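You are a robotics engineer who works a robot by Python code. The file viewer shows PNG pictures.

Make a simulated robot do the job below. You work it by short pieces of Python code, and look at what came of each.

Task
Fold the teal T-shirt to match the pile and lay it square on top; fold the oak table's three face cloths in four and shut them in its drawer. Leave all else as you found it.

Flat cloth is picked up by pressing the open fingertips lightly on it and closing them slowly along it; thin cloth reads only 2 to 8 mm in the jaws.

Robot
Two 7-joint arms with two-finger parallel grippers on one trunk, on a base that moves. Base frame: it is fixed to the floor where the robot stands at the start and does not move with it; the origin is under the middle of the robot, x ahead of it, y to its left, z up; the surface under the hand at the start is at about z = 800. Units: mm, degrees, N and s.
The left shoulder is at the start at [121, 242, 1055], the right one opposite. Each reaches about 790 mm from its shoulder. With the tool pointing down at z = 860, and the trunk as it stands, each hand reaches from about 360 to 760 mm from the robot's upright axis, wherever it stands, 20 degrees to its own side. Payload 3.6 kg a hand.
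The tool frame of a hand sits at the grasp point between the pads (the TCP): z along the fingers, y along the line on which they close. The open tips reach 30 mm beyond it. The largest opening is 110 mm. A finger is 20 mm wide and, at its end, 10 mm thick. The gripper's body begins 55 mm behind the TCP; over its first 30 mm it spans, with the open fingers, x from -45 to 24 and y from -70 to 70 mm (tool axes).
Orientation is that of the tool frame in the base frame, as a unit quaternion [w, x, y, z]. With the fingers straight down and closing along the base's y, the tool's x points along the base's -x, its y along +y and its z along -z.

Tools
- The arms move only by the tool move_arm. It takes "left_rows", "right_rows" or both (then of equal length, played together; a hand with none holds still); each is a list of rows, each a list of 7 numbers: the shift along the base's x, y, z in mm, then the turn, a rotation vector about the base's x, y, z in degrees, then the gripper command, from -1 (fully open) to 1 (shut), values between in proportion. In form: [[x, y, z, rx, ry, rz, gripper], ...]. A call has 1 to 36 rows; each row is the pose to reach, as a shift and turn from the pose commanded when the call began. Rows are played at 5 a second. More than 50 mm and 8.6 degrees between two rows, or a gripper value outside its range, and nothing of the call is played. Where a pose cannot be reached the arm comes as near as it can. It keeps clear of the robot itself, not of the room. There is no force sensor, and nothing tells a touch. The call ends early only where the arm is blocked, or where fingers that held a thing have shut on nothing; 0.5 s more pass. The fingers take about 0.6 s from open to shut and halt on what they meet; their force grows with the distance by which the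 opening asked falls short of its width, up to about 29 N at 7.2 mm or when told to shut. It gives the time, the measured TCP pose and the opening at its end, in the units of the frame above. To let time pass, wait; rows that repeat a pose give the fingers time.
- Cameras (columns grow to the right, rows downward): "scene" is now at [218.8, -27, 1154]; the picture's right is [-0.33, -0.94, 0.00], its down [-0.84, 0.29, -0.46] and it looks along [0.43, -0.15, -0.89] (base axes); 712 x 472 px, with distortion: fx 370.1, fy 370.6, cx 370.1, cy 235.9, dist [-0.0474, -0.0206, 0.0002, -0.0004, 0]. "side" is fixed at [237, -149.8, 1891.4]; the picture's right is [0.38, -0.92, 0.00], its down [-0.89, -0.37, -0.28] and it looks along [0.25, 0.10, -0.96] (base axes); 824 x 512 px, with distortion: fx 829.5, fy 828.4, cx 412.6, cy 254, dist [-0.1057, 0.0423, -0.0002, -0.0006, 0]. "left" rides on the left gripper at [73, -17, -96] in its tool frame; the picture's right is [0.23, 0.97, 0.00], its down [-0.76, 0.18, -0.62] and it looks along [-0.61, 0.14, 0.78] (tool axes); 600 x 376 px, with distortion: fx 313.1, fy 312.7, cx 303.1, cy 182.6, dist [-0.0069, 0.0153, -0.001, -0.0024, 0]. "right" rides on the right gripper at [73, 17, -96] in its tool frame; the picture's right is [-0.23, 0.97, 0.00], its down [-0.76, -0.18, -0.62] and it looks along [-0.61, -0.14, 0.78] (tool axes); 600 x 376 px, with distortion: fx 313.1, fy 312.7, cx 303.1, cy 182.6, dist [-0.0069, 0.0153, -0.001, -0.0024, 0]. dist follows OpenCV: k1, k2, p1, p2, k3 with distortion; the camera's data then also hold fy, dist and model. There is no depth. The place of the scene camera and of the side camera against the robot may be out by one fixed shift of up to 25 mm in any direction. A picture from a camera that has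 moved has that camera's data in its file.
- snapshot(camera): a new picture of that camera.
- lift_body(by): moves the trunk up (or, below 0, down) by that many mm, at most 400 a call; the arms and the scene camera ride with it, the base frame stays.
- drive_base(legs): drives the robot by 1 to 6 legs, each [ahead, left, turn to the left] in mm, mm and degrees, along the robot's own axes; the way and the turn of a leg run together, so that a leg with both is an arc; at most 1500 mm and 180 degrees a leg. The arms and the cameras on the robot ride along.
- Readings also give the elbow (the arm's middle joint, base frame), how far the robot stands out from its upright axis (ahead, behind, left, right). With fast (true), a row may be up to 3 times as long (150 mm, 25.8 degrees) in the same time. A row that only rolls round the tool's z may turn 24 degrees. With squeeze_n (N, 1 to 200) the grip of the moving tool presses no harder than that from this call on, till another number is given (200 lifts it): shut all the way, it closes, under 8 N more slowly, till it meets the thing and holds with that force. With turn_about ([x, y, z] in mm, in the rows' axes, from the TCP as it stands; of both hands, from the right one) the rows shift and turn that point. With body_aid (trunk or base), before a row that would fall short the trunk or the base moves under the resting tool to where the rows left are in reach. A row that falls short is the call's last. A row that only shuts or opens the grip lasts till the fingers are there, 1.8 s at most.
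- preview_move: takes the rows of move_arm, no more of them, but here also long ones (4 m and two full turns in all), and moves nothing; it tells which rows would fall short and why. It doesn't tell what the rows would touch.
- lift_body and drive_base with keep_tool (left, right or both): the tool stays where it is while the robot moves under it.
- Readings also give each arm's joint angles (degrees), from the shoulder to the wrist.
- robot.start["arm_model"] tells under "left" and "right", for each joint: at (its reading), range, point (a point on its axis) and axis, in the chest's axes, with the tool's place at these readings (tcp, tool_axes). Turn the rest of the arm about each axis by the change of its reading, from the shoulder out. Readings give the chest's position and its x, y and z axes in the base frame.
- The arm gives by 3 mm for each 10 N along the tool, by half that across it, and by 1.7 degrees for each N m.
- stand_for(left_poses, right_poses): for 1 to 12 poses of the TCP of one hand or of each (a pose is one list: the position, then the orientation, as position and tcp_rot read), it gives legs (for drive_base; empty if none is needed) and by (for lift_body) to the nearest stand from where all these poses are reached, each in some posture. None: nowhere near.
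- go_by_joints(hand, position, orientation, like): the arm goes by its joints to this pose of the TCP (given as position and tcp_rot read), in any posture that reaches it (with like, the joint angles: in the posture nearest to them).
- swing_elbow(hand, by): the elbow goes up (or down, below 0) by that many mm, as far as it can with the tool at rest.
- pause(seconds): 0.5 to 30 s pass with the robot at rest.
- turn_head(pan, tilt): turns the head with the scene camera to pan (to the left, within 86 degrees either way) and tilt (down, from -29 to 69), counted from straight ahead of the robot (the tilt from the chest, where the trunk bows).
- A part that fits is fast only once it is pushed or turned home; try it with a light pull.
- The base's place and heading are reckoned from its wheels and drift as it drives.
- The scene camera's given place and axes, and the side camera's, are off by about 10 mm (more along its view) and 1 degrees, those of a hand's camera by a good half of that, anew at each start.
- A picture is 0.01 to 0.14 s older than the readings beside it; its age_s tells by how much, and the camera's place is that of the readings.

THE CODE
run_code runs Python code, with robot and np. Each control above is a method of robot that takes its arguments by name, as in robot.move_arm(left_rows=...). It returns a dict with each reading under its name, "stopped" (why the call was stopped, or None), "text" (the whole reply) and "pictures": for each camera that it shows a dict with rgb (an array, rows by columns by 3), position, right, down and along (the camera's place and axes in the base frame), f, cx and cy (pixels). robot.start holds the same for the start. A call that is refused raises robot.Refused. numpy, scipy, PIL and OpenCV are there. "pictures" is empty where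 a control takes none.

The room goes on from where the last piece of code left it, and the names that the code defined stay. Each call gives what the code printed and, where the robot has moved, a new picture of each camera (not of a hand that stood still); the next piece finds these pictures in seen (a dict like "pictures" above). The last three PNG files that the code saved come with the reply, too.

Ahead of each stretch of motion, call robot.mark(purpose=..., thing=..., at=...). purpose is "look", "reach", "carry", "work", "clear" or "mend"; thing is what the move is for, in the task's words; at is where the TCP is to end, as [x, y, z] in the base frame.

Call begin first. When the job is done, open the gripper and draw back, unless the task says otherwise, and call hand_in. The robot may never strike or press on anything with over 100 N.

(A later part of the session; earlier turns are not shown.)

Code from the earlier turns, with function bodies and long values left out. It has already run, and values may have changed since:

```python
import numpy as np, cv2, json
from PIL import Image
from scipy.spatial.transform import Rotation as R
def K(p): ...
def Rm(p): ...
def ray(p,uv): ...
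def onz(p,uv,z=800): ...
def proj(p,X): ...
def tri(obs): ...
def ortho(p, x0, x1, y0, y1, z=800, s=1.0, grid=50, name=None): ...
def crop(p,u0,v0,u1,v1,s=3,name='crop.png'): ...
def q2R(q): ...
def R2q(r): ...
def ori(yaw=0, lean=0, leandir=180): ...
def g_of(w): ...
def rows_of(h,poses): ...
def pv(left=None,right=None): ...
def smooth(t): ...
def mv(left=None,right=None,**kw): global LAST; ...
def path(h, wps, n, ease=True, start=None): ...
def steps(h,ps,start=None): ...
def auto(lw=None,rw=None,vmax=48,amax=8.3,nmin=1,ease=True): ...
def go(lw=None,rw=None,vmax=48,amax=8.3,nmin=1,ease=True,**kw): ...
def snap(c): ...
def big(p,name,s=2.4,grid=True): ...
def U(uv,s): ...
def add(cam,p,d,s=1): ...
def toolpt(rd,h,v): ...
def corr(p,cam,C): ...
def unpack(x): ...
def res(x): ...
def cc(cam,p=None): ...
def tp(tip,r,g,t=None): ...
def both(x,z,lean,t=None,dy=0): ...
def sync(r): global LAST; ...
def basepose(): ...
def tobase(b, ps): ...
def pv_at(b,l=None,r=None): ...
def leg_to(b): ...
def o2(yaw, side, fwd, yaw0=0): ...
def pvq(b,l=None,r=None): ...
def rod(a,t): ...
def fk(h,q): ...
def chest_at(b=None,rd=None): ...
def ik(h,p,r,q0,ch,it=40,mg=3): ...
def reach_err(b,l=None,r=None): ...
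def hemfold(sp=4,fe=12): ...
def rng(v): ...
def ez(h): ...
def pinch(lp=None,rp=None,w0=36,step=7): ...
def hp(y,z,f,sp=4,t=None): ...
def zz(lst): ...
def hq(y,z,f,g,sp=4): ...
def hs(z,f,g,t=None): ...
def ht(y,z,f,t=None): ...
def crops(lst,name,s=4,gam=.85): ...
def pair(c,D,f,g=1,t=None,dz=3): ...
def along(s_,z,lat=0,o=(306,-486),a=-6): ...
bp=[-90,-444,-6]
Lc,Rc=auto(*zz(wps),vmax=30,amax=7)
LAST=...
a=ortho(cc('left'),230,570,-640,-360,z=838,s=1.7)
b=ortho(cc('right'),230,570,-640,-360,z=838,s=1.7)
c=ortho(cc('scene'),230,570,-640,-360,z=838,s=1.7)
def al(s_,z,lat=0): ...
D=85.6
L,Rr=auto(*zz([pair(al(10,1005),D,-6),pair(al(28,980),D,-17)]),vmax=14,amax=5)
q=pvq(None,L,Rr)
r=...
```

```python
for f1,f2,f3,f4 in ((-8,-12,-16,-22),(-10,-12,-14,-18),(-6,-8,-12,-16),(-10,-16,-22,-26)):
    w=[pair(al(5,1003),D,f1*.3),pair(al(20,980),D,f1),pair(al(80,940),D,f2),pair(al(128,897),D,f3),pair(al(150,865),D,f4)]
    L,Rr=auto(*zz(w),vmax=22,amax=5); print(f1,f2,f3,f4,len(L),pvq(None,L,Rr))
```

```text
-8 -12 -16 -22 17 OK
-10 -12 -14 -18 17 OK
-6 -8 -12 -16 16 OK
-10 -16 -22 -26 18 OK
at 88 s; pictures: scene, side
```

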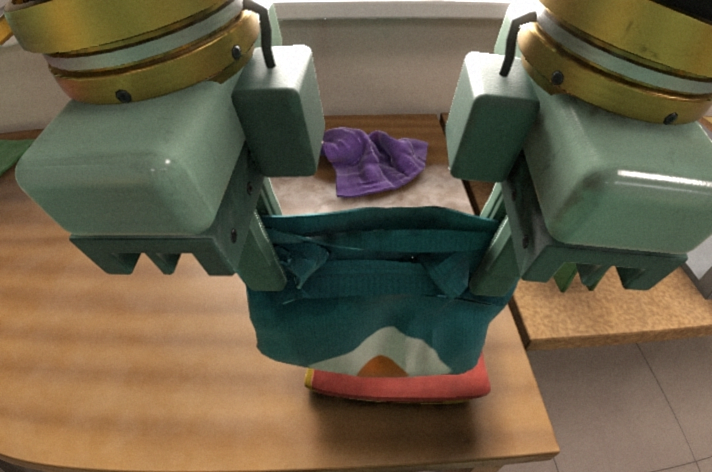

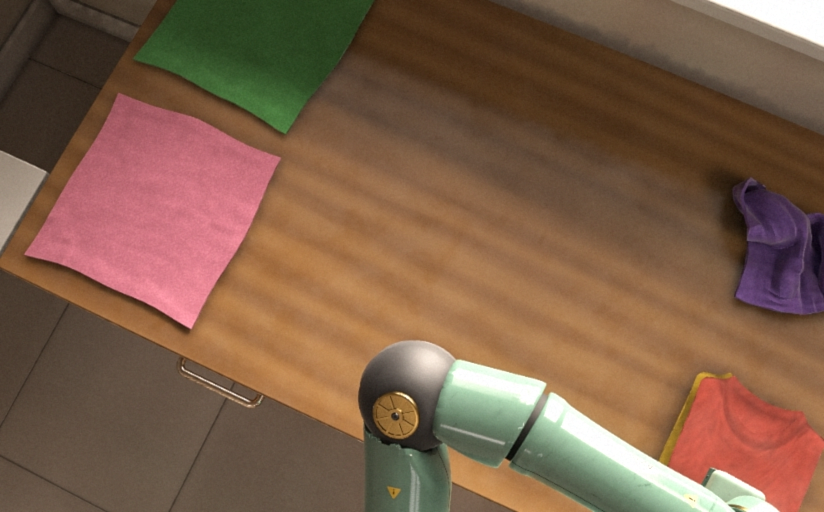

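```python
L,Rr=auto(*zz([pair(al(0,1000),D,-3),pair(al(3,974),D,-10)]),vmax=14,amax=5); q=pvq(None,L,Rr); print(len(L),q)
if q=='OK':
    robot.mark(purpose="carry",thing="teal T-shirt (lay on the pile)",at=[460,-440,895])
    r=mv(L,Rr)
```

```text
5 OK
left cmd [ 312.8 -423.9 1006.5] err [-0.2 -0.8  0.8] rot err [ 0.1 -0.2  0. ] w 8.2 q [130.0, 24.8, -89.4, 111.3, 157.9, -107.3, 29.7]
right cmd [ 299.6 -556.5 1000.5] err [-0.6 -0.3  0.5] rot err [ 0.1 -0.1  0. ] w 8.2 q [113.5, 29.6, -71.6, 115.9, 161.9, -128.6, 50.5]
t 89.9 stopped None chest [10.1, -443.9, 1059.6]
at 90 s; pictures: scene, right, left, side
```

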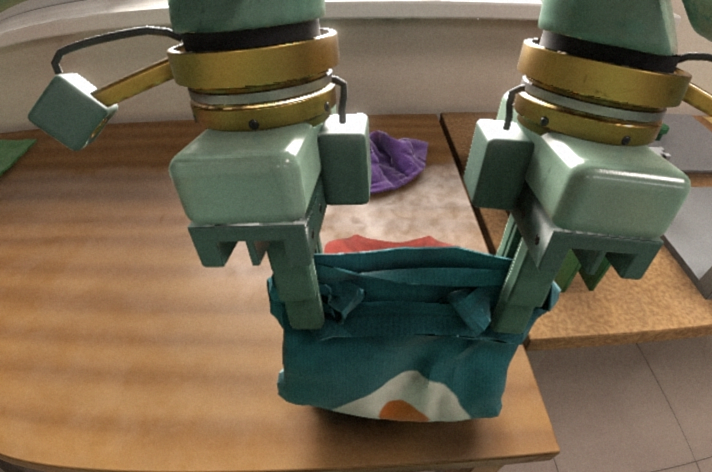

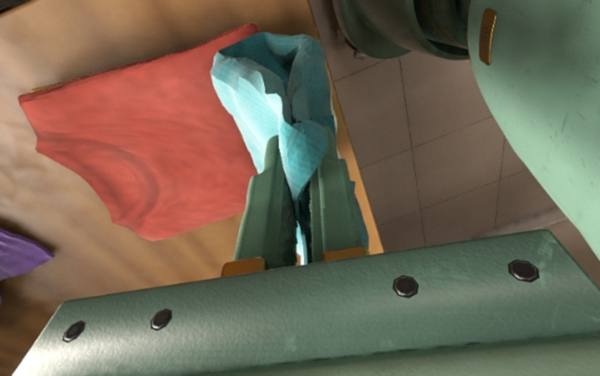

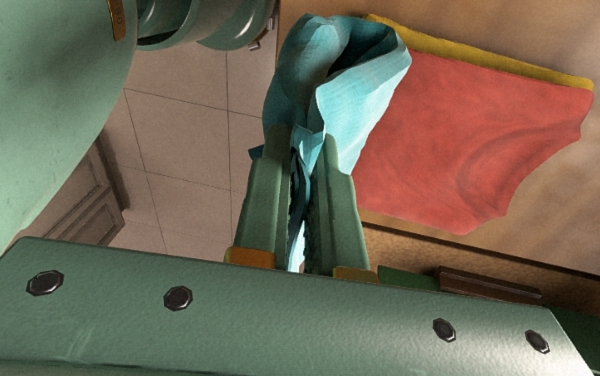

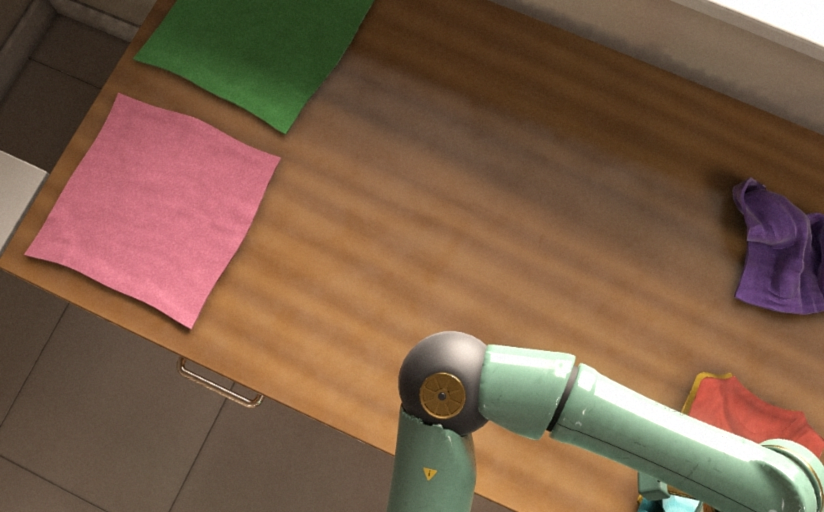

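```python
w=[pair(al(55,950),D,-14),pair(al(108,912),D,-20),pair(al(142,876),D,-25)]
L,Rr=auto(*zz(w),vmax=20,amax=5); q=pvq(None,L,Rr); print(len(L),q)
if q=='OK': r=mv(L,Rr)
a=ortho(cc('left',snap('left')),230,570,-640,-360,z=850,s=1.7)
b=ortho(cc('right',snap('right')),230,570,-640,-360,z=850,s=1.7)
c=ortho(cc('scene',snap('scene')),230,570,-640,-360,z=850,s=1.7)
Image.fromarray(np.hstack([a,b,c])).save('a.png')
```

```text
12 OK
left cmd [ 458.5 -438.3  906.1] err [-0.  -0.7 -0.3] rot err [-0.2 -0.1  0.1] w 8.2 q [112.2, 11.5, -95.4, 65.1, 162.4, -123.3, 6.5]
right cmd [ 445.3 -570.9  900.1] err [ 0.3  0.6 -0.6] rot err [ 0.   0.1 -0. ] w 8.2 q [102.5, 16.7, -79.5, 69.2, 160.4, -140.4, 24.4]
t 93.8 stopped None chest [10.2, -443.8, 1059.8]
at 94 s; pictures: scene, right, left, side, a.png
```

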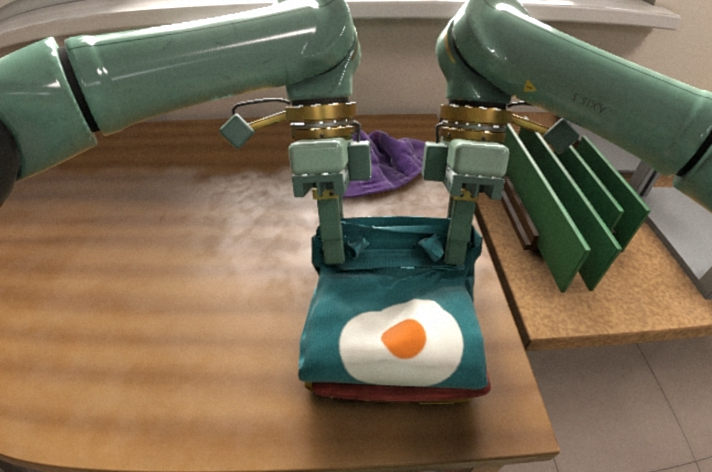

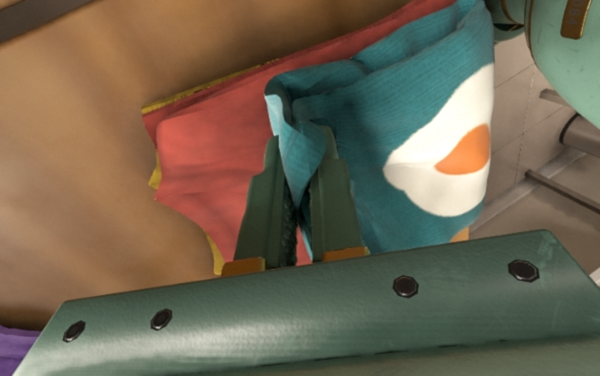

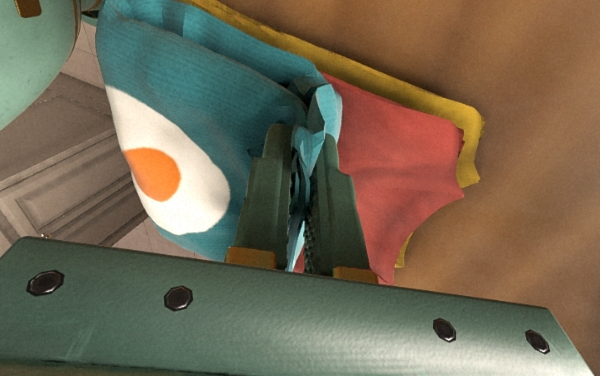

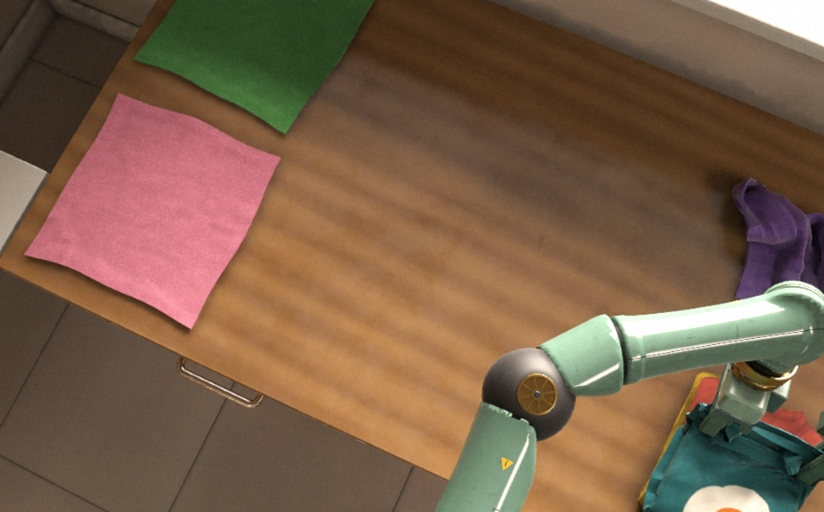

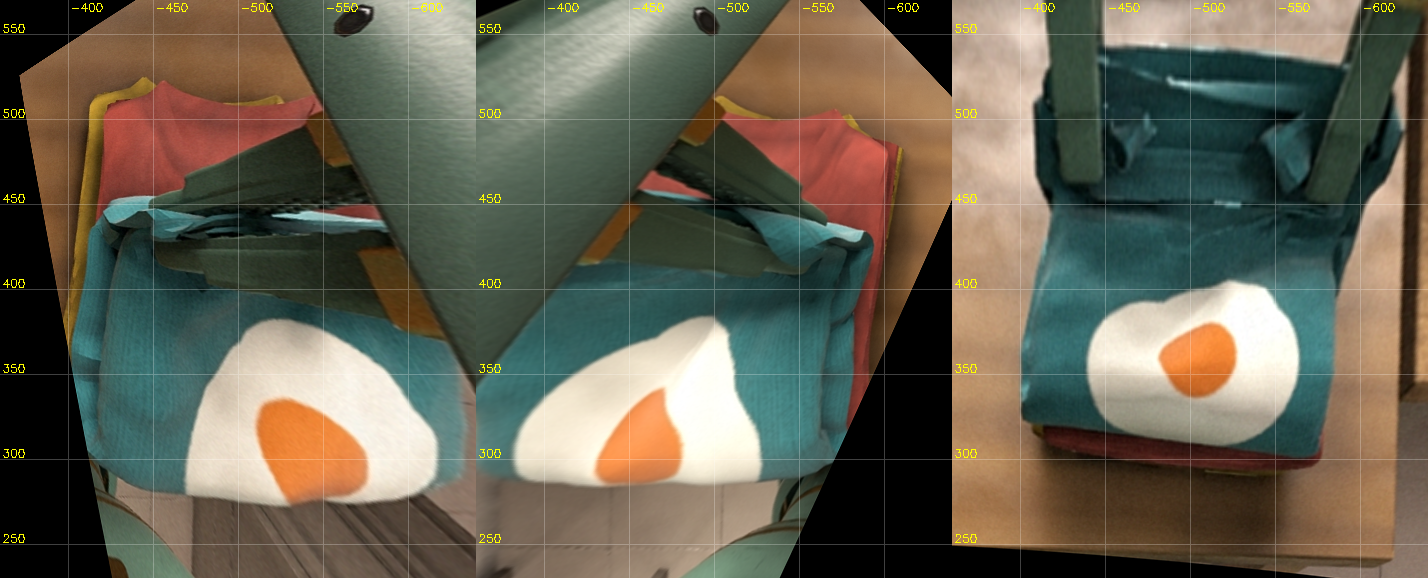

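```python
L,Rr=auto(*zz([pair(al(155,862,-2),D,-27)]),vmax=8,amax=5); q=pvq(None,L,Rr); print(len(L),q)
if q=='OK':
    r=mv(L,Rr)
    robot.mark(purpose="clear",thing="teal T-shirt",at=[500,-440,905])
    g34=g_of(34)
    r=mv(*zz([pair(al(158,864,-2),D,-27,g34),pair(al(160,865,-2),D,-27,g34)]))
    crops([(snap('scene'),(280,180,520,420))],'a.png',4)
```

```text
4 OK
left cmd [ 472.2 -441.6  891.7] err [-0.2 -1.5 -0.2] rot err [-0.1 -0.   0.2] w 8.2 q [109.1, 7.8, -93.9, 56.3, 163.6, -128.4, 5.6]
right cmd [ 459.  -574.2  885.7] err [-0.3 -0.6 -1. ] rot err [0.3 0.3 0.1] w 8.2 q [101.4, 14.1, -80.2, 61.7, 161.3, -142.7, 21.0]
t 95.0 stopped None chest [10.5, -444.1, 1059.8]
left cmd [ 477.2 -442.1  894.7] err [-0.5 -0.6 -0.5] rot err [-0.1  0.1  0.1] w 34.0 q [108.3, 7.0, -91.8, 54.0, 163.8, -131.5, 6.9]
right cmd [ 464.  -574.7  888.7] err [-0.2 -0.8 -0.3] rot err [ 0.2 -0.1  0.1] w 34.3 q [102.0, 13.5, -80.2, 60.0, 161.5, -143.3, 20.4]
t 95.9 stopped None chest [10.6, -443.9, 1059.8]
at 96 s; pictures: scene, right, left, side, a.png
```

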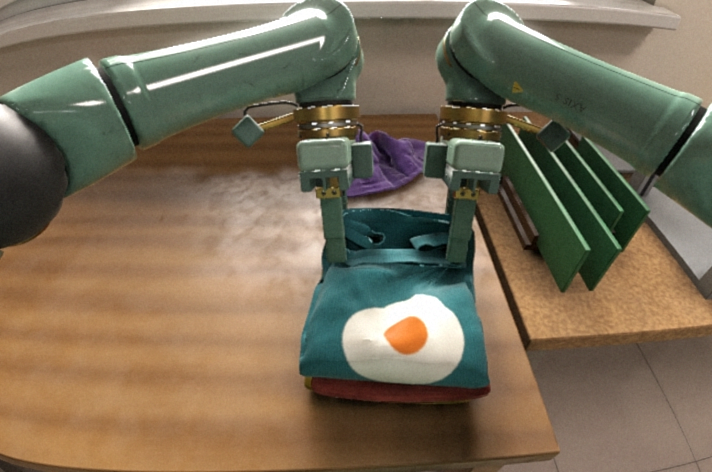

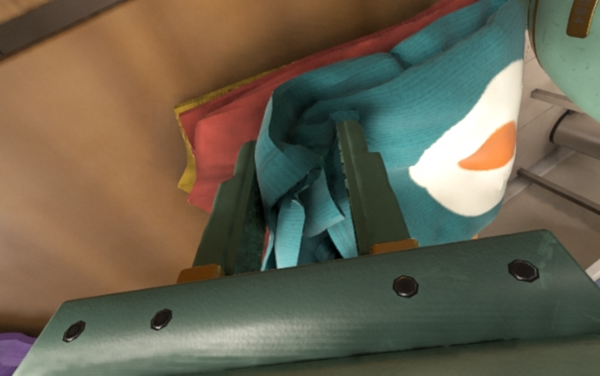

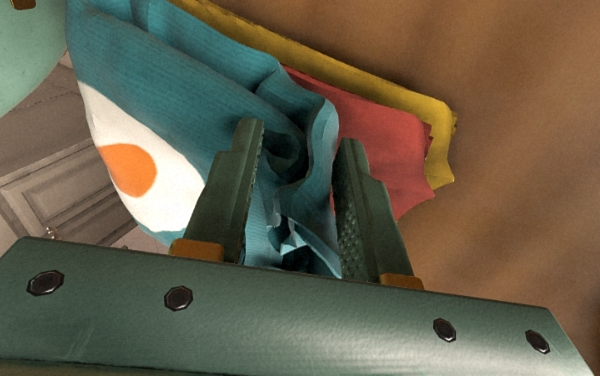

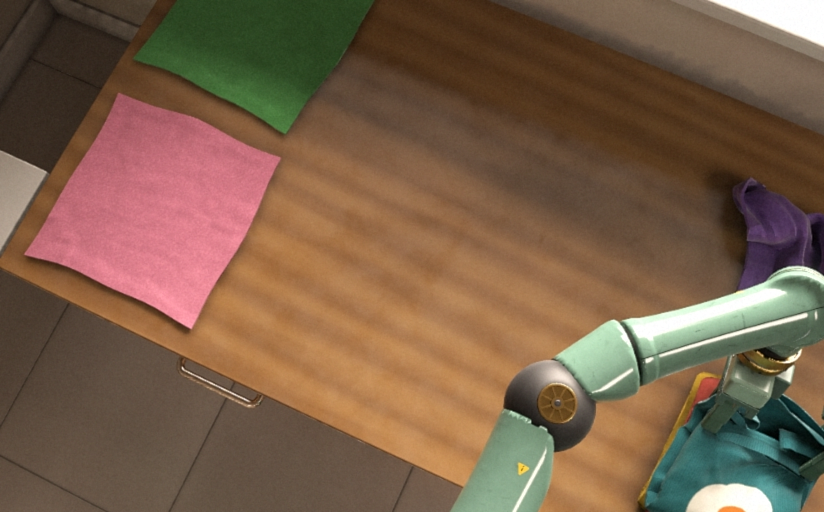

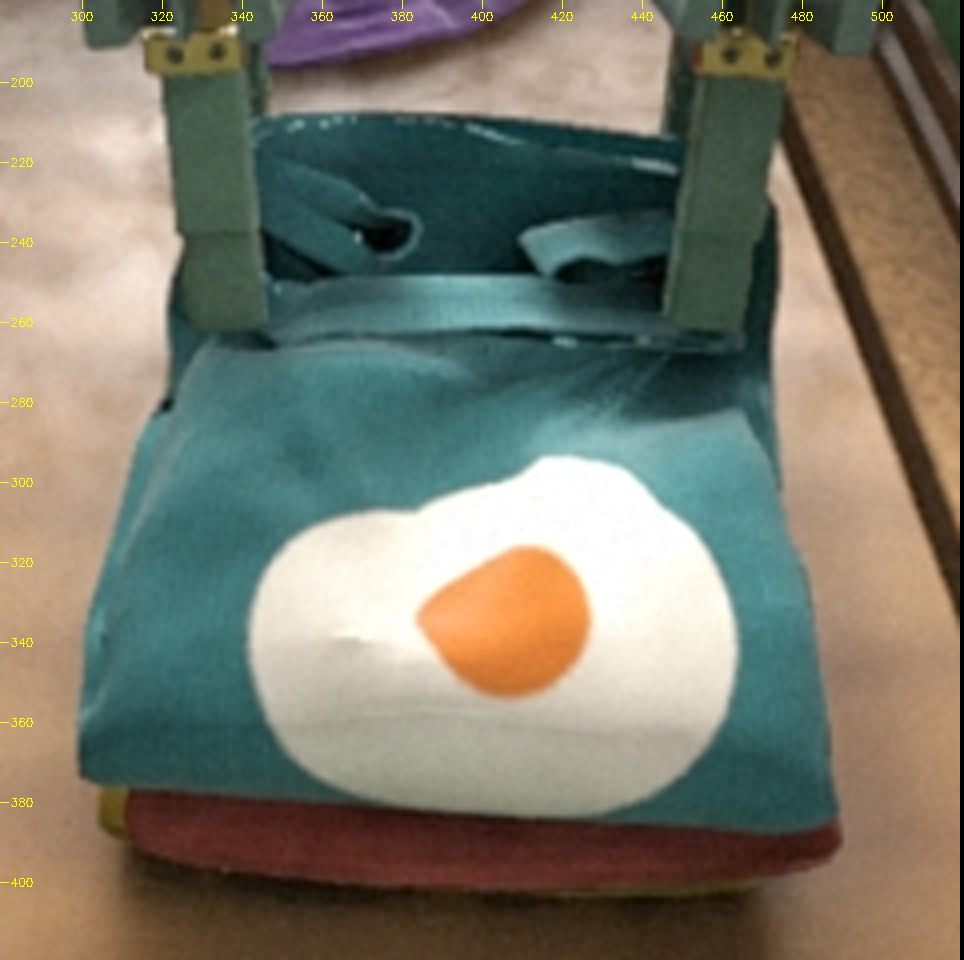

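```python
w=[pair(al(190,869,-2),D,-21,g_of(38)),pair(al(232,878,-2),D,-12,g_of(38)),pair(al(250,935,-2),D,0,g_of(38))]
L,Rr=auto(*zz(w),vmax=18,amax=5); q=pvq(None,L,Rr); print(len(L),q)
if q=='OK':
    robot.mark(purpose="clear",thing="teal T-shirt",at=list(L[-1][0]))
    r=mv(L,Rr)
    crops([(snap('scene'),(280,180,520,420))],'a.png',4)
```

```text
9 OK
left cmd [ 553.2 -450.   967.9] err [ 0.6 -0.4  0.1] rot err [-0.2 -0.   0.1] w 38.1 q [115.6, 6.3, -85.4, 52.9, 137.3, -119.4, -3.7]
right cmd [ 540.  -582.6  961.9] err [-0.1 -0.6 -0.1] rot err [-0.   0.1  0.1] w 37.1 q [105.3, 11.7, -66.0, 60.1, 131.1, -136.4, 10.1]
t 98.3 stopped None chest [10.5, -443.9, 1060.1]
at 98 s; pictures: scene, right, left, side, a.png
```

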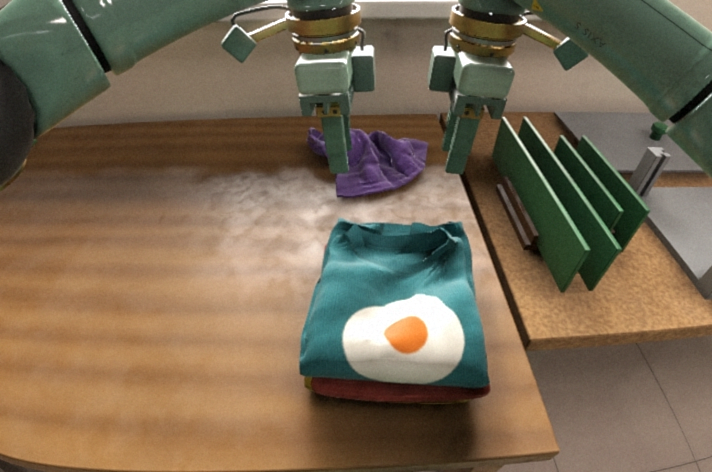

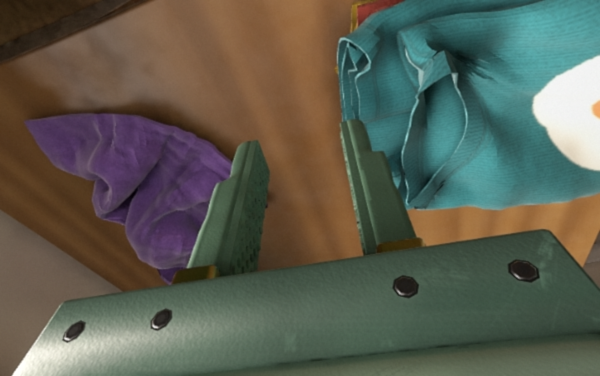

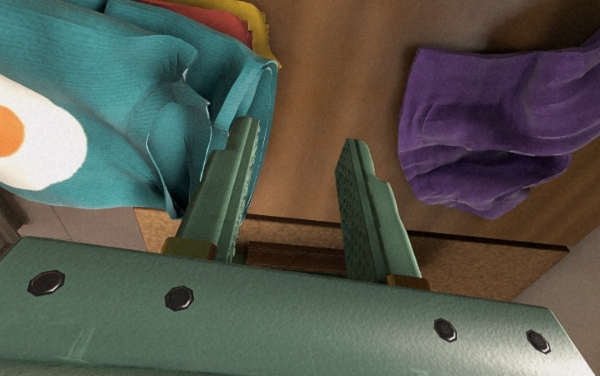

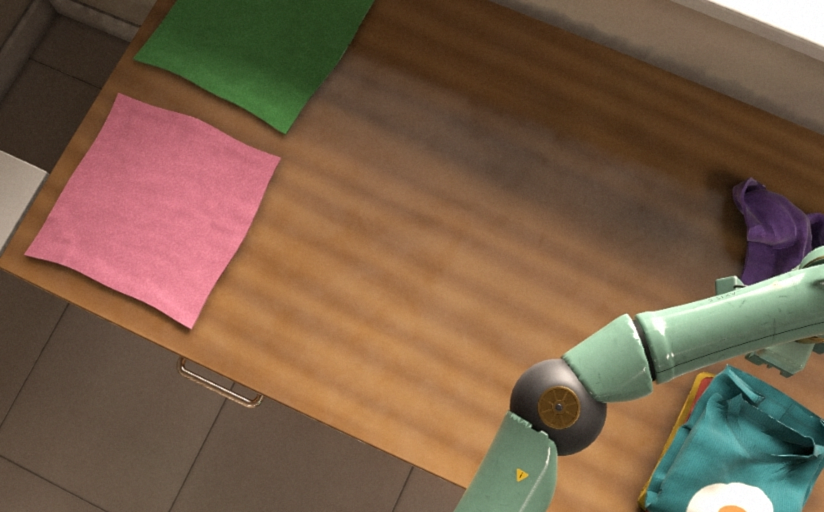

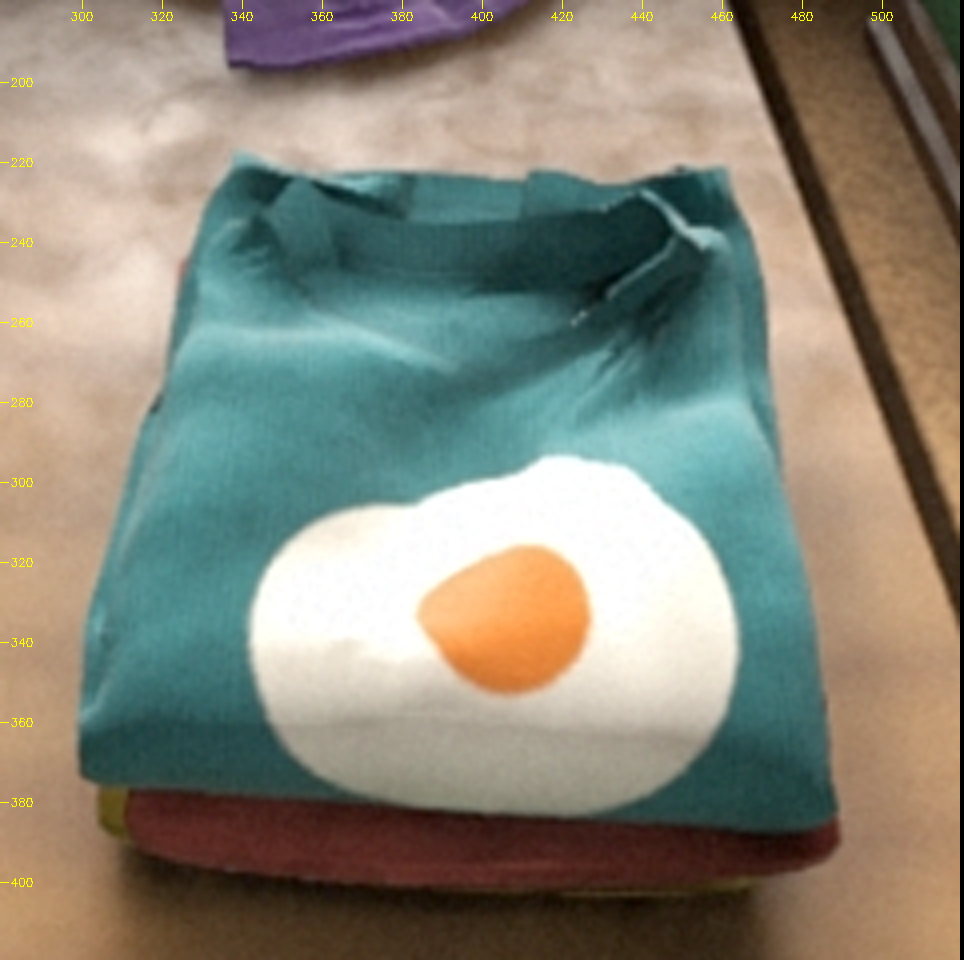

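```python
P9=dict(seen)
crops([(P9['left'],(0,0,300,240))],'a.png',4.5,.7)
crops([(P9['right'],(310,0,600,240))],'b.png',4.5,.8)
crops([(P9['side'],(630,350,824,512))],'c.png',5,.8)
```

```text
at 98 s; pictures: a.png, b.png, c.png
```

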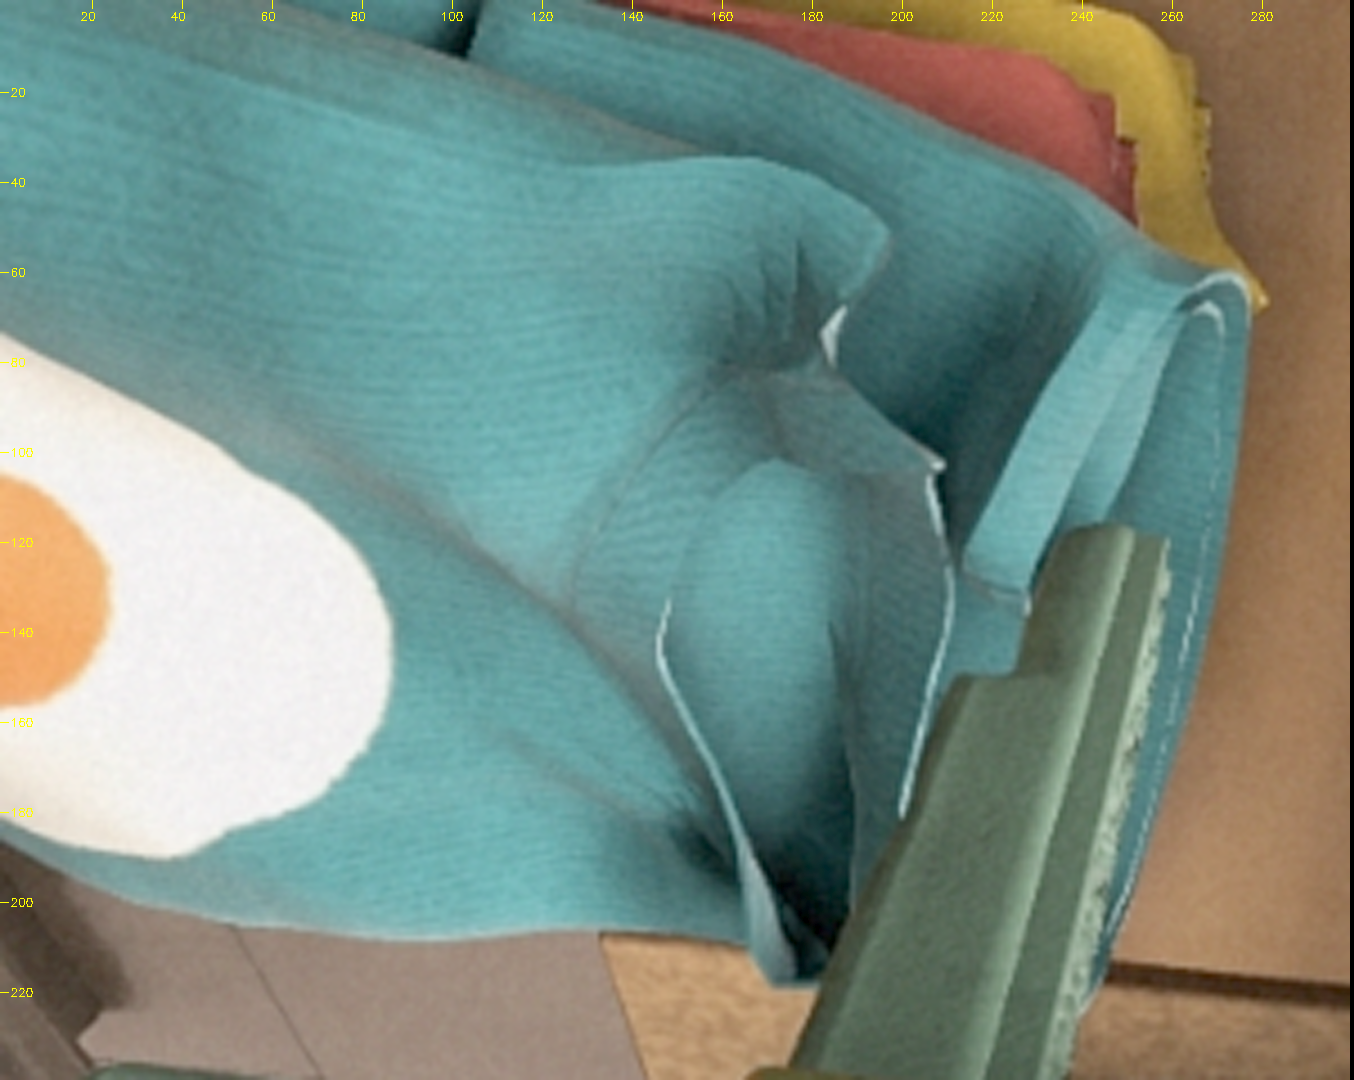

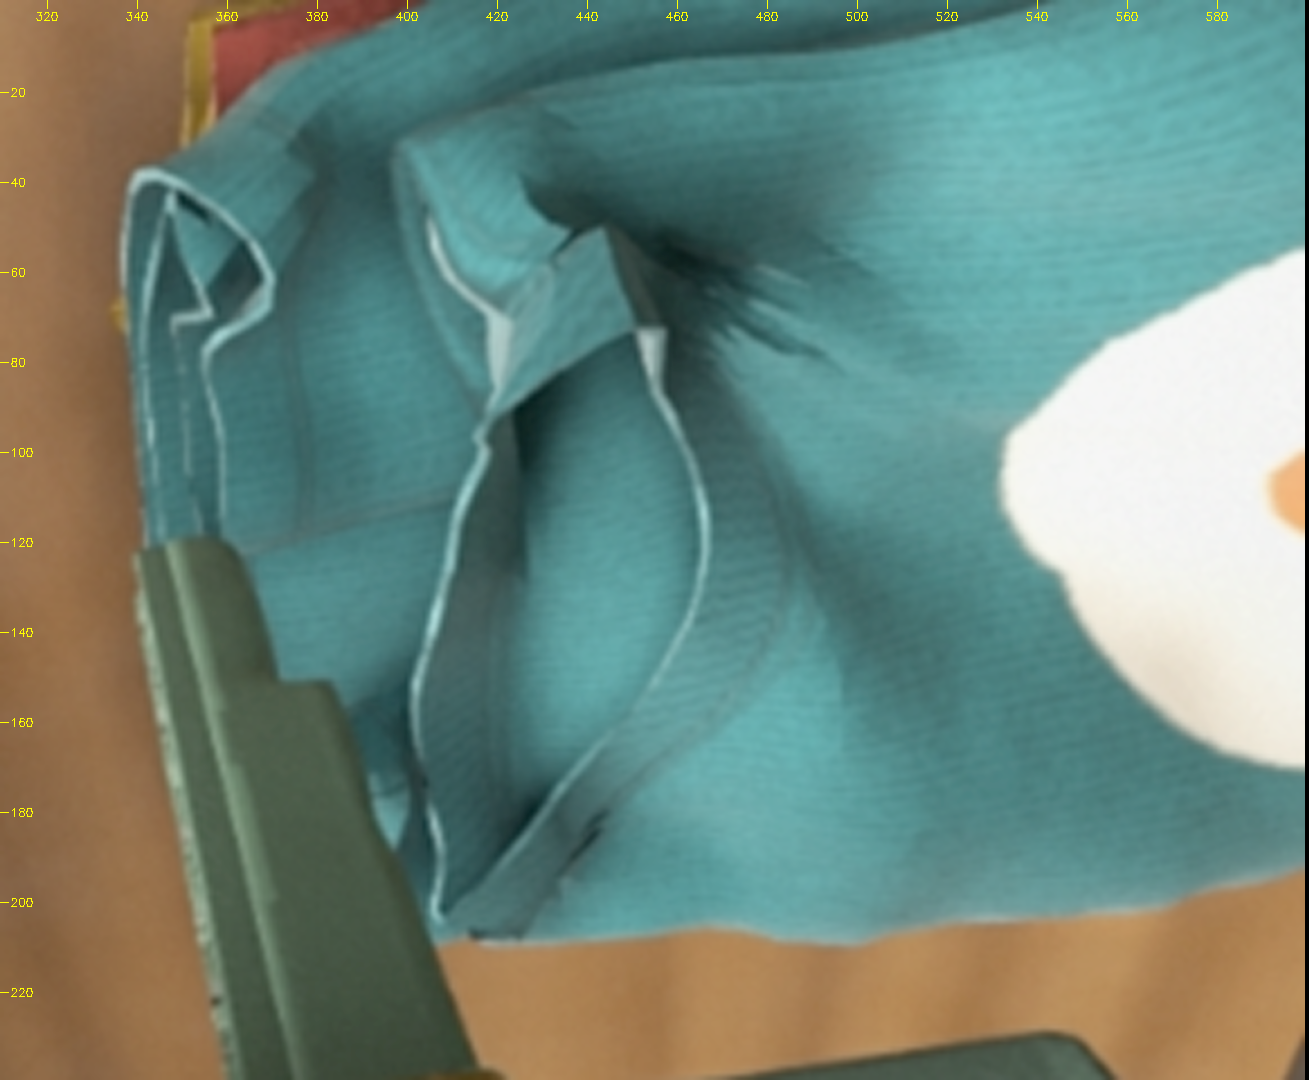

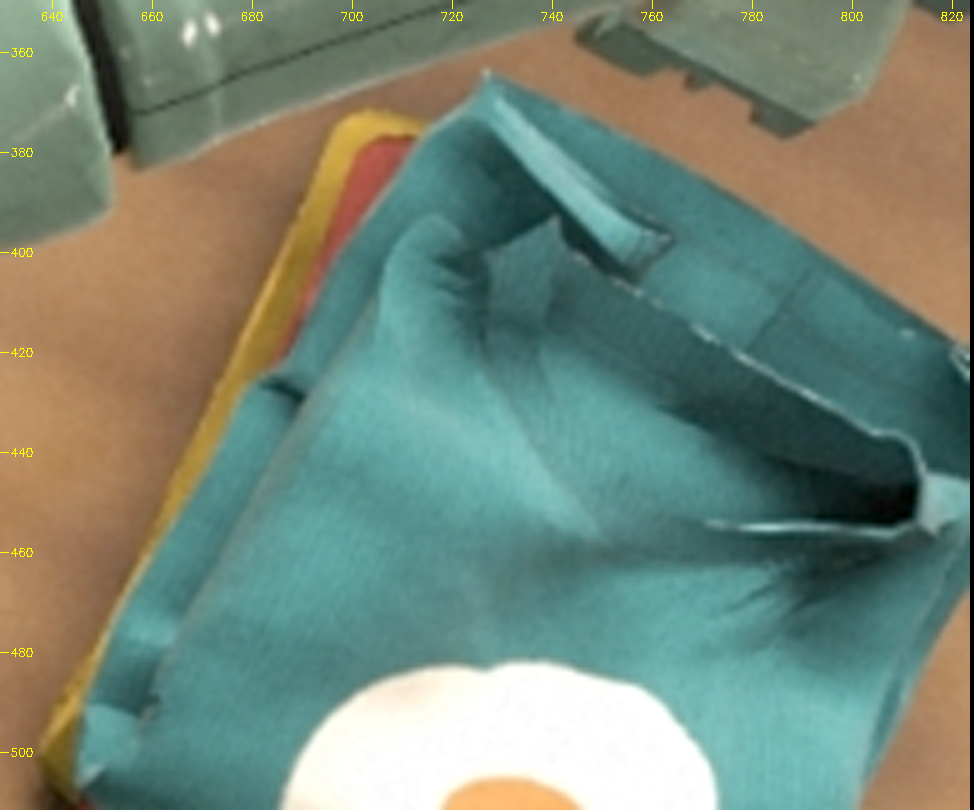

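```python
DR=np.array([-10,-5,0.])
def cs(p=None):
    q=cc('side',p); q['position']=q['position']+DR; return q
l,rt,sc,sd=cc('left',P9['left']),cc('right',P9['right']),cc('scene',P9['scene']),cs(P9['side'])
for n,o in {'collarL':[(l,(208,103)),(rt,(407,204)),(sd,(740,393)),(sc,(356,224))],
 'collarR':[(rt,(443,50)),(sc,(456,242)),(sd,(816,456)),(l,(172,218))],
 'collarR back':[(rt,(417,96)),(sc,(441,227)),(sd,(809,436))],
 'shL':[(l,(197,52)),(sd,(716,393)),(sc,(338,235))],
 'shR':[(rt,(398,32)),(sc,(461,237))],
 'hemL':[(l,(276,62)),(sd,(727,364)),(sc,(340,217))],
 'hemR':[(rt,(341,38)),(sc,(461,221))],
 'egg top':[(l,(86,145)),(rt,(532,105)),(sd,(737,482)),(sc,(420,294))],
 'egg notch':[(rt,(545,126)),(sd,(726,484)),(sc,(404,300))],
 'foldL':[(sd,(647,507)),(sc,(300,373))],
 'redL':[(l,(234,12)),(sd,(704,378))],
 }.items(): print(n,*tri(o))
Image.fromarray(np.hstack([ortho(c,280,560,-640,-380,z=872,s=1.9) for c in (l,rt,sd)])).save('a.png')
ortho(sc,280,560,-640,-380,z=872,s=2.5,name='b.png')
```

```text
collarL [ 493.214 -466.739  882.457] [4.5 1.3 5.5 1.9]
collarR [ 454.76  -578.787  881.415] [3.8 2.1 6.2 2.3]
collarR back [ 472.494 -561.619  888.587] [4.2 2.1 5.3]
shL [ 486.451 -443.415  868.613] [4.  6.4 3.5]
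shR [ 477.427 -591.223  867.677] [0.1 0.1]
hemL [ 530.326 -447.543  859.517] [5.6 7.4 2.9]
hemR [ 507.855 -599.179  865.785] [0.5 0.5]
egg top [ 395.828 -515.742  865.539] [ 7.6  5.8 17.  11.2]
egg notch [ 385.925 -496.465  868.93 ] [ 6.5 11.4 12.2]
foldL [ 317.308 -405.152  872.927] [1.4 1.4]
redL [ 504.145 -434.551  821.238] [1.2 1.2]
at 98 s; pictures: a.png, b.png
```

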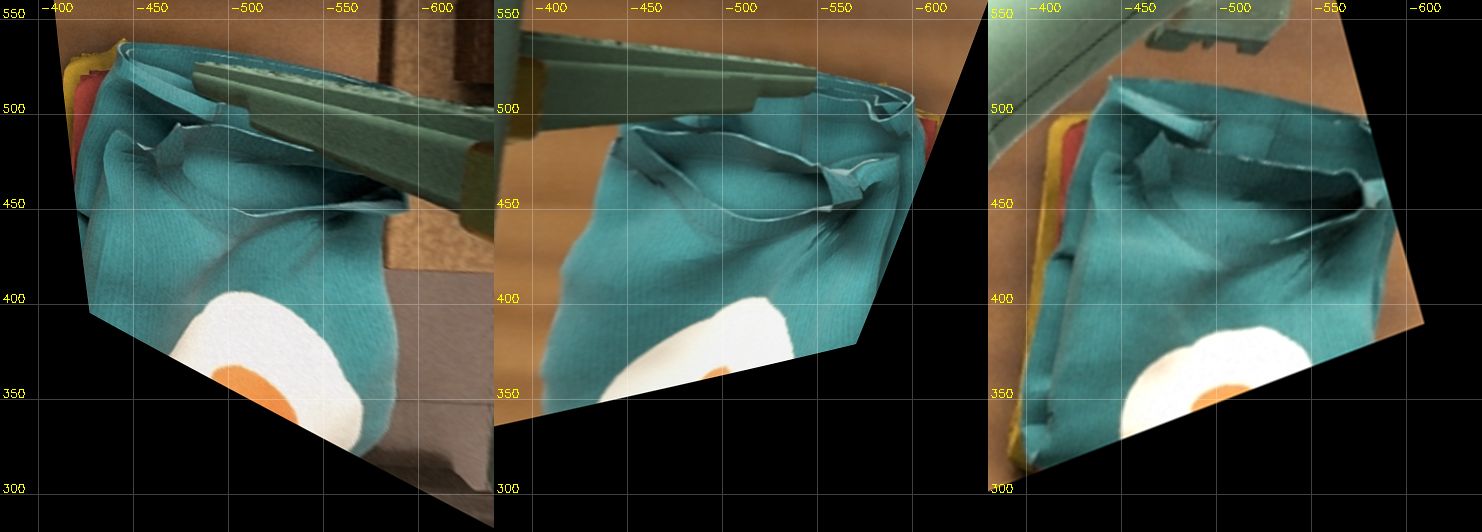

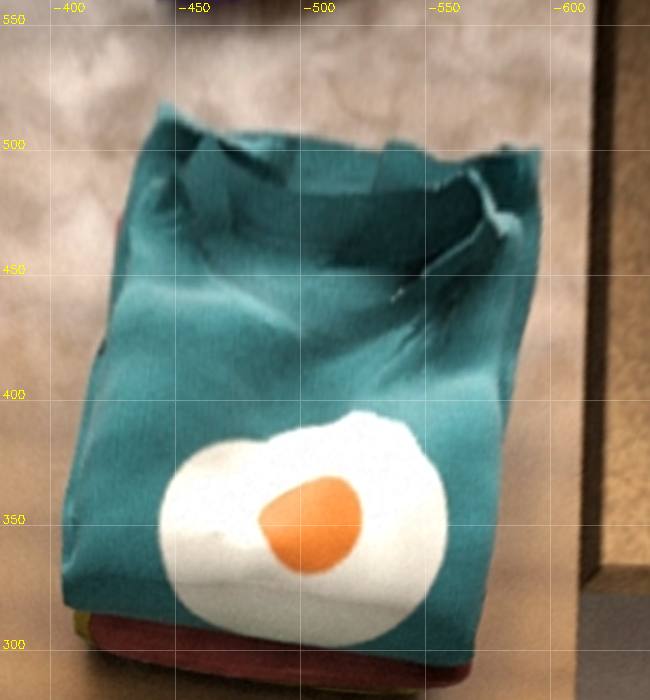

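```python
def two(lt,rt_,f,gl,gr=None,t=None,sp=8,yaw=-7):
    gr=gl if gr is None else gr
    Rz=R.from_euler('z',yaw+90,degrees=True)
    return (tp(np.array(lt,float)+[0,0,3],Rz*o2(-180,sp,f),gl,t),tp(np.array(rt_,float)-[0,0,3],Rz*o2(0,-sp,f),gr,t))
g42=g_of(42)
seq=[two([485,-468,900],[464,-568,900],0,g42),two([485,-468,868],[464,-568,868],0,g42),two([505,-466,872],[495,-570,872],-15,1),two([520,-466,866],[510,-572,866],-25,1)]
print(pvq(None,*zz(seq)))
L,Rr=auto(*zz([two([510,-464,922],[492,-574,920],0,g42),seq[0]]),vmax=25); q=pvq(None,L,Rr); print(len(L),q)
if q=='OK':
    robot.mark(purpose="mend",thing="teal T-shirt (draw the rucked collar flat)",at=[485,-464,900])
    r=mv(L,Rr)
    l,rt,sc=cc('left',snap('left')),cc('right',snap('right')),cc('scene',snap('scene'))
    crops([(l,(170,30,420,250)),(rt,(180,30,430,250))],'a.png',3,.7)
```

```text
left : row 4 (row 4: the arm is stretched; short by 5.0 mm and 2.0 degrees
5 OK
left cmd [ 485.5 -463.9  932.7] err [ 0.3 -0.3 -0.2] rot err [-0.  -0.1  0.2] w 41.1 q [111.8, 15.3, -85.5, 79.4, 132.5, -108.8, 8.1]
right cmd [ 463.5 -572.1  926.7] err [-0.3 -0.4  0.1] rot err [-0.1 -0.2  0.1] w 40.1 q [97.5, 23.6, -65.9, 90.3, 131.0, -129.1, 22.2]
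t 99.8 stopped None chest [10.5, -443.9, 1059.9]
at 100 s; pictures: scene, right, left, side, a.png
```

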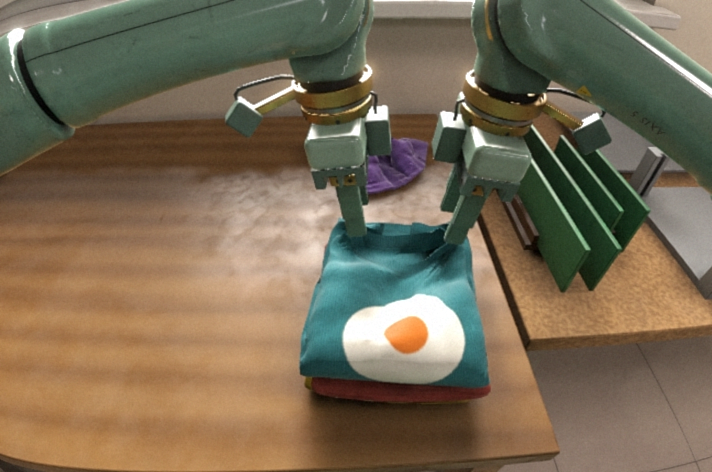

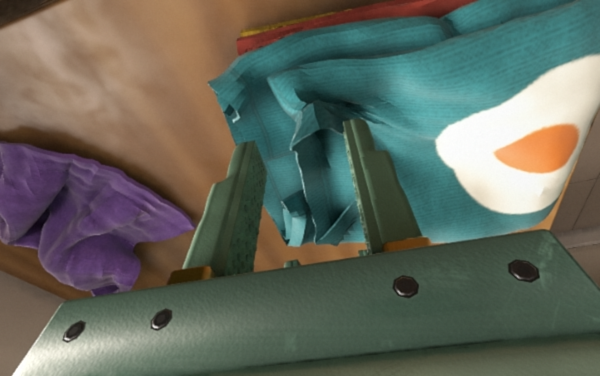

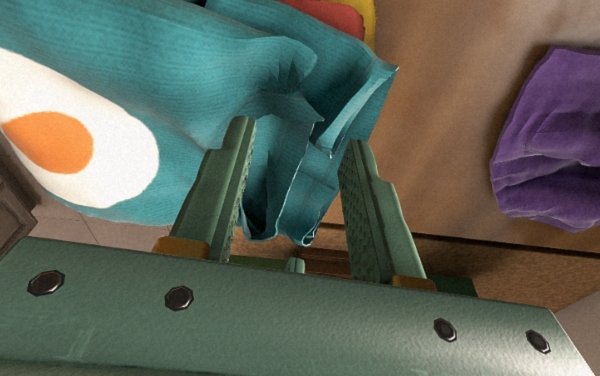

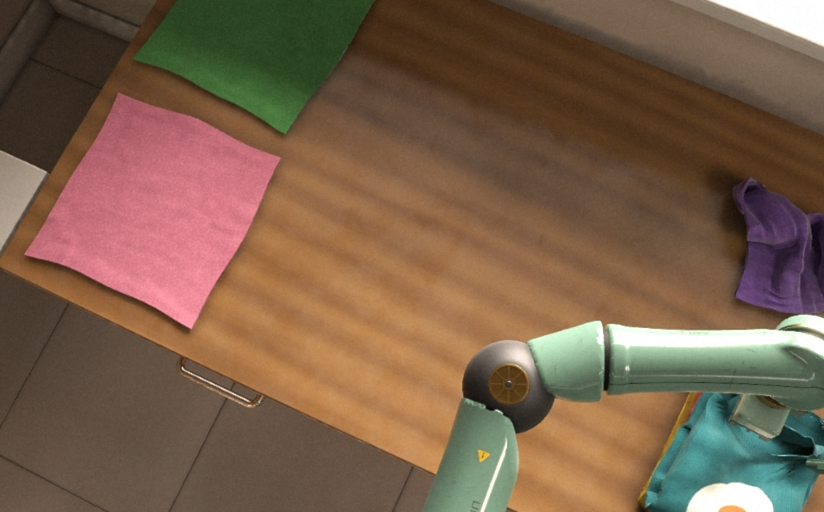

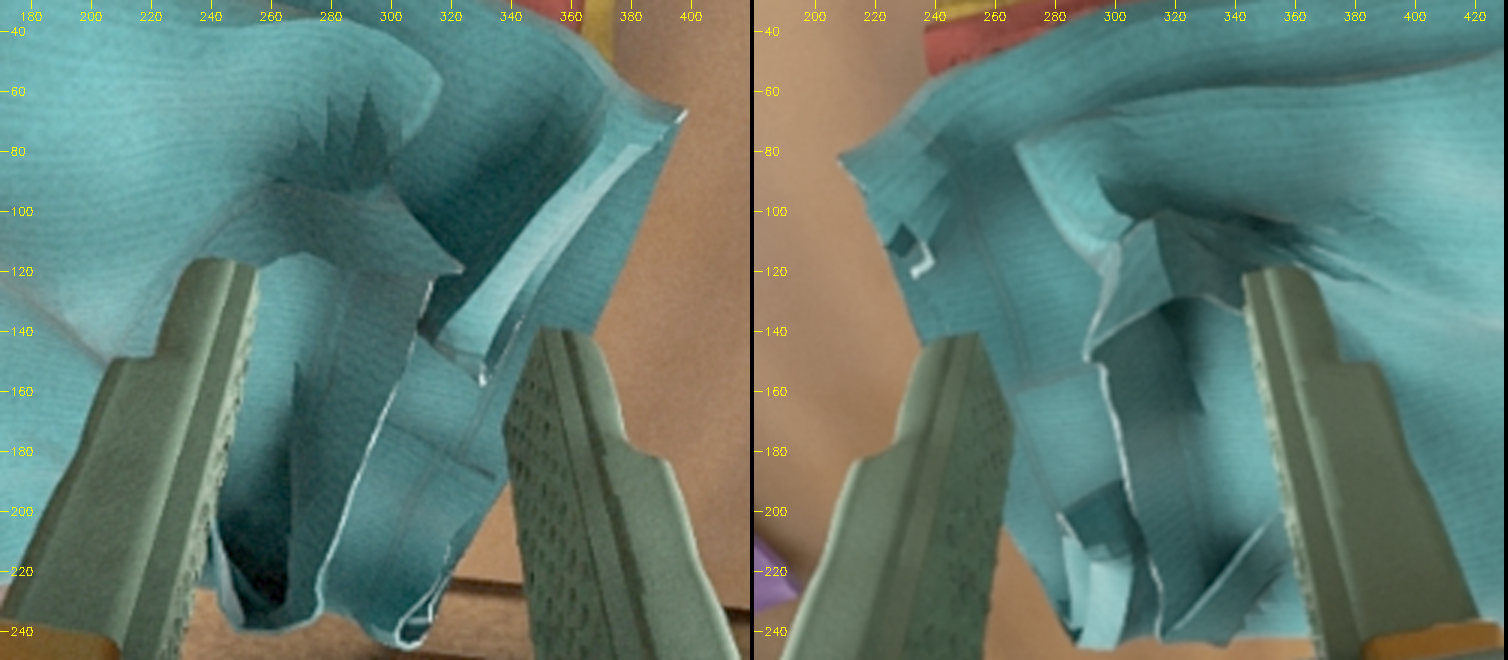

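```python
l0,r0=cc('left',P9['left']),cc('right',P9['right'])
for n,a,b in (('collar tip',(208,103),(324,120)),('hem flap tip',(228,135),(331,157)),('hem corner',(276,62),(398,67)),('shoulder',(197,52),(317,58)),('pucker',(165,82),(262,90)),('collar V',(172,101),(271,113))):
    print('L',n,*tri([(l0,a),(l,b)]))
for n,a,b in (('front peak',(443,50),(313,102)),('collar V',(450,73),(318,128)),('back',(417,96),(291,149)),('shoulder',(398,32),(267,79)),('hem corner',(341,38),(208,82)),('base',(419,70),(297,115)),('egg top',(532,105),(436,146))):
    print('R',n,*tri([(r0,a),(rt,b)]))
for h in('left','right'): print(h,toolpt(LAST,h,[0,-20,30]),toolpt(LAST,h,[0,20,30]))
```

```text
L collar tip [ 496.301 -470.392  878.202] [0.2 0.2]
L hem flap tip [ 505.366 -498.301  872.85 ] [0.9 0.9]
L hem corner [ 535.155 -453.269  846.084] [0.5 0.5]
L shoulder [ 489.182 -445.222  863.923] [0.2 0.2]
L pucker [ 461.591 -472.477  852.993] [0.2 0.2]
L collar V [ 467.892 -480.462  862.898] [0.3 0.3]
R front peak [ 455.125 -572.984  869.958] [0. 0.]
R collar V [ 455.851 -564.257  881.212] [0.4 0.4]
R back [ 474.507 -554.768  878.73 ] [0.1 0.1]
R shoulder [ 475.379 -586.669  856.43 ] [0. 0.]
R hem corner [ 507.838 -593.532  850.379] [0.1 0.1]
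R base [ 467.573 -561.944  860.903] [0.8 0.8]
R egg top [ 391.848 -500.76   852.256] [0.2 0.2]
left [ 465.481 -465.994  902.769] [ 505.198 -470.747  902.82 ]
right [ 483.642 -570.791  897.149] [ 443.933 -565.974  897.031]
at 100 s; pictures: none, as the robot has not moved
```

```python
def two(lt,rt_,f,gl,gr=None,t=None,sp=8,yaw=-7):
    gr=gl if gr is None else gr
    Rz=R.from_euler('z',yaw+90,degrees=True)
    return (tp(lt,Rz*o2(-180,sp,f),gl,t),tp(rt_,Rz*o2(0,-sp,f),gr,t))
g40=g_of(40)
L,Rr=auto(*zz([two([481,-473,861],[464,-563,861],0,g40)]),vmax=15); q=pvq(None,L,Rr); print(len(L),q)
if q=='OK':
    cl=[two([481+.3*i,-473,861],[464+.3*i,-563,861],0,g_of(w)) for i,w in enumerate([32,24,16,8,0,0,0])]
    a,b=zz(cl); r=mv(L+a,Rr+b)
    l,rt=cc('left',snap('left')),cc('right',snap('right'))
    crops([(l,(170,30,420,250)),(rt,(180,30,430,250))],'a.png',3,.7)
```

```text
4 OK
left cmd [ 483.3 -468.9  890.7] err [-0.2 -0.6  0.1] rot err [0.1 0.2 0.1] w 3.1 q [107.1, 14.9, -86.2, 80.2, 126.8, -105.2, 7.0]
right cmd [ 465.3 -567.1  890.7] err [-0.7 -1.  -0.2] rot err [0.1 0.2 0.2] w 3.1 q [92.6, 22.9, -65.7, 90.1, 125.0, -126.3, 19.4]
t 108.4 stopped None chest [10.4, -443.9, 1059.9]
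at 108 s; pictures: scene, right, left, side, a.png
```

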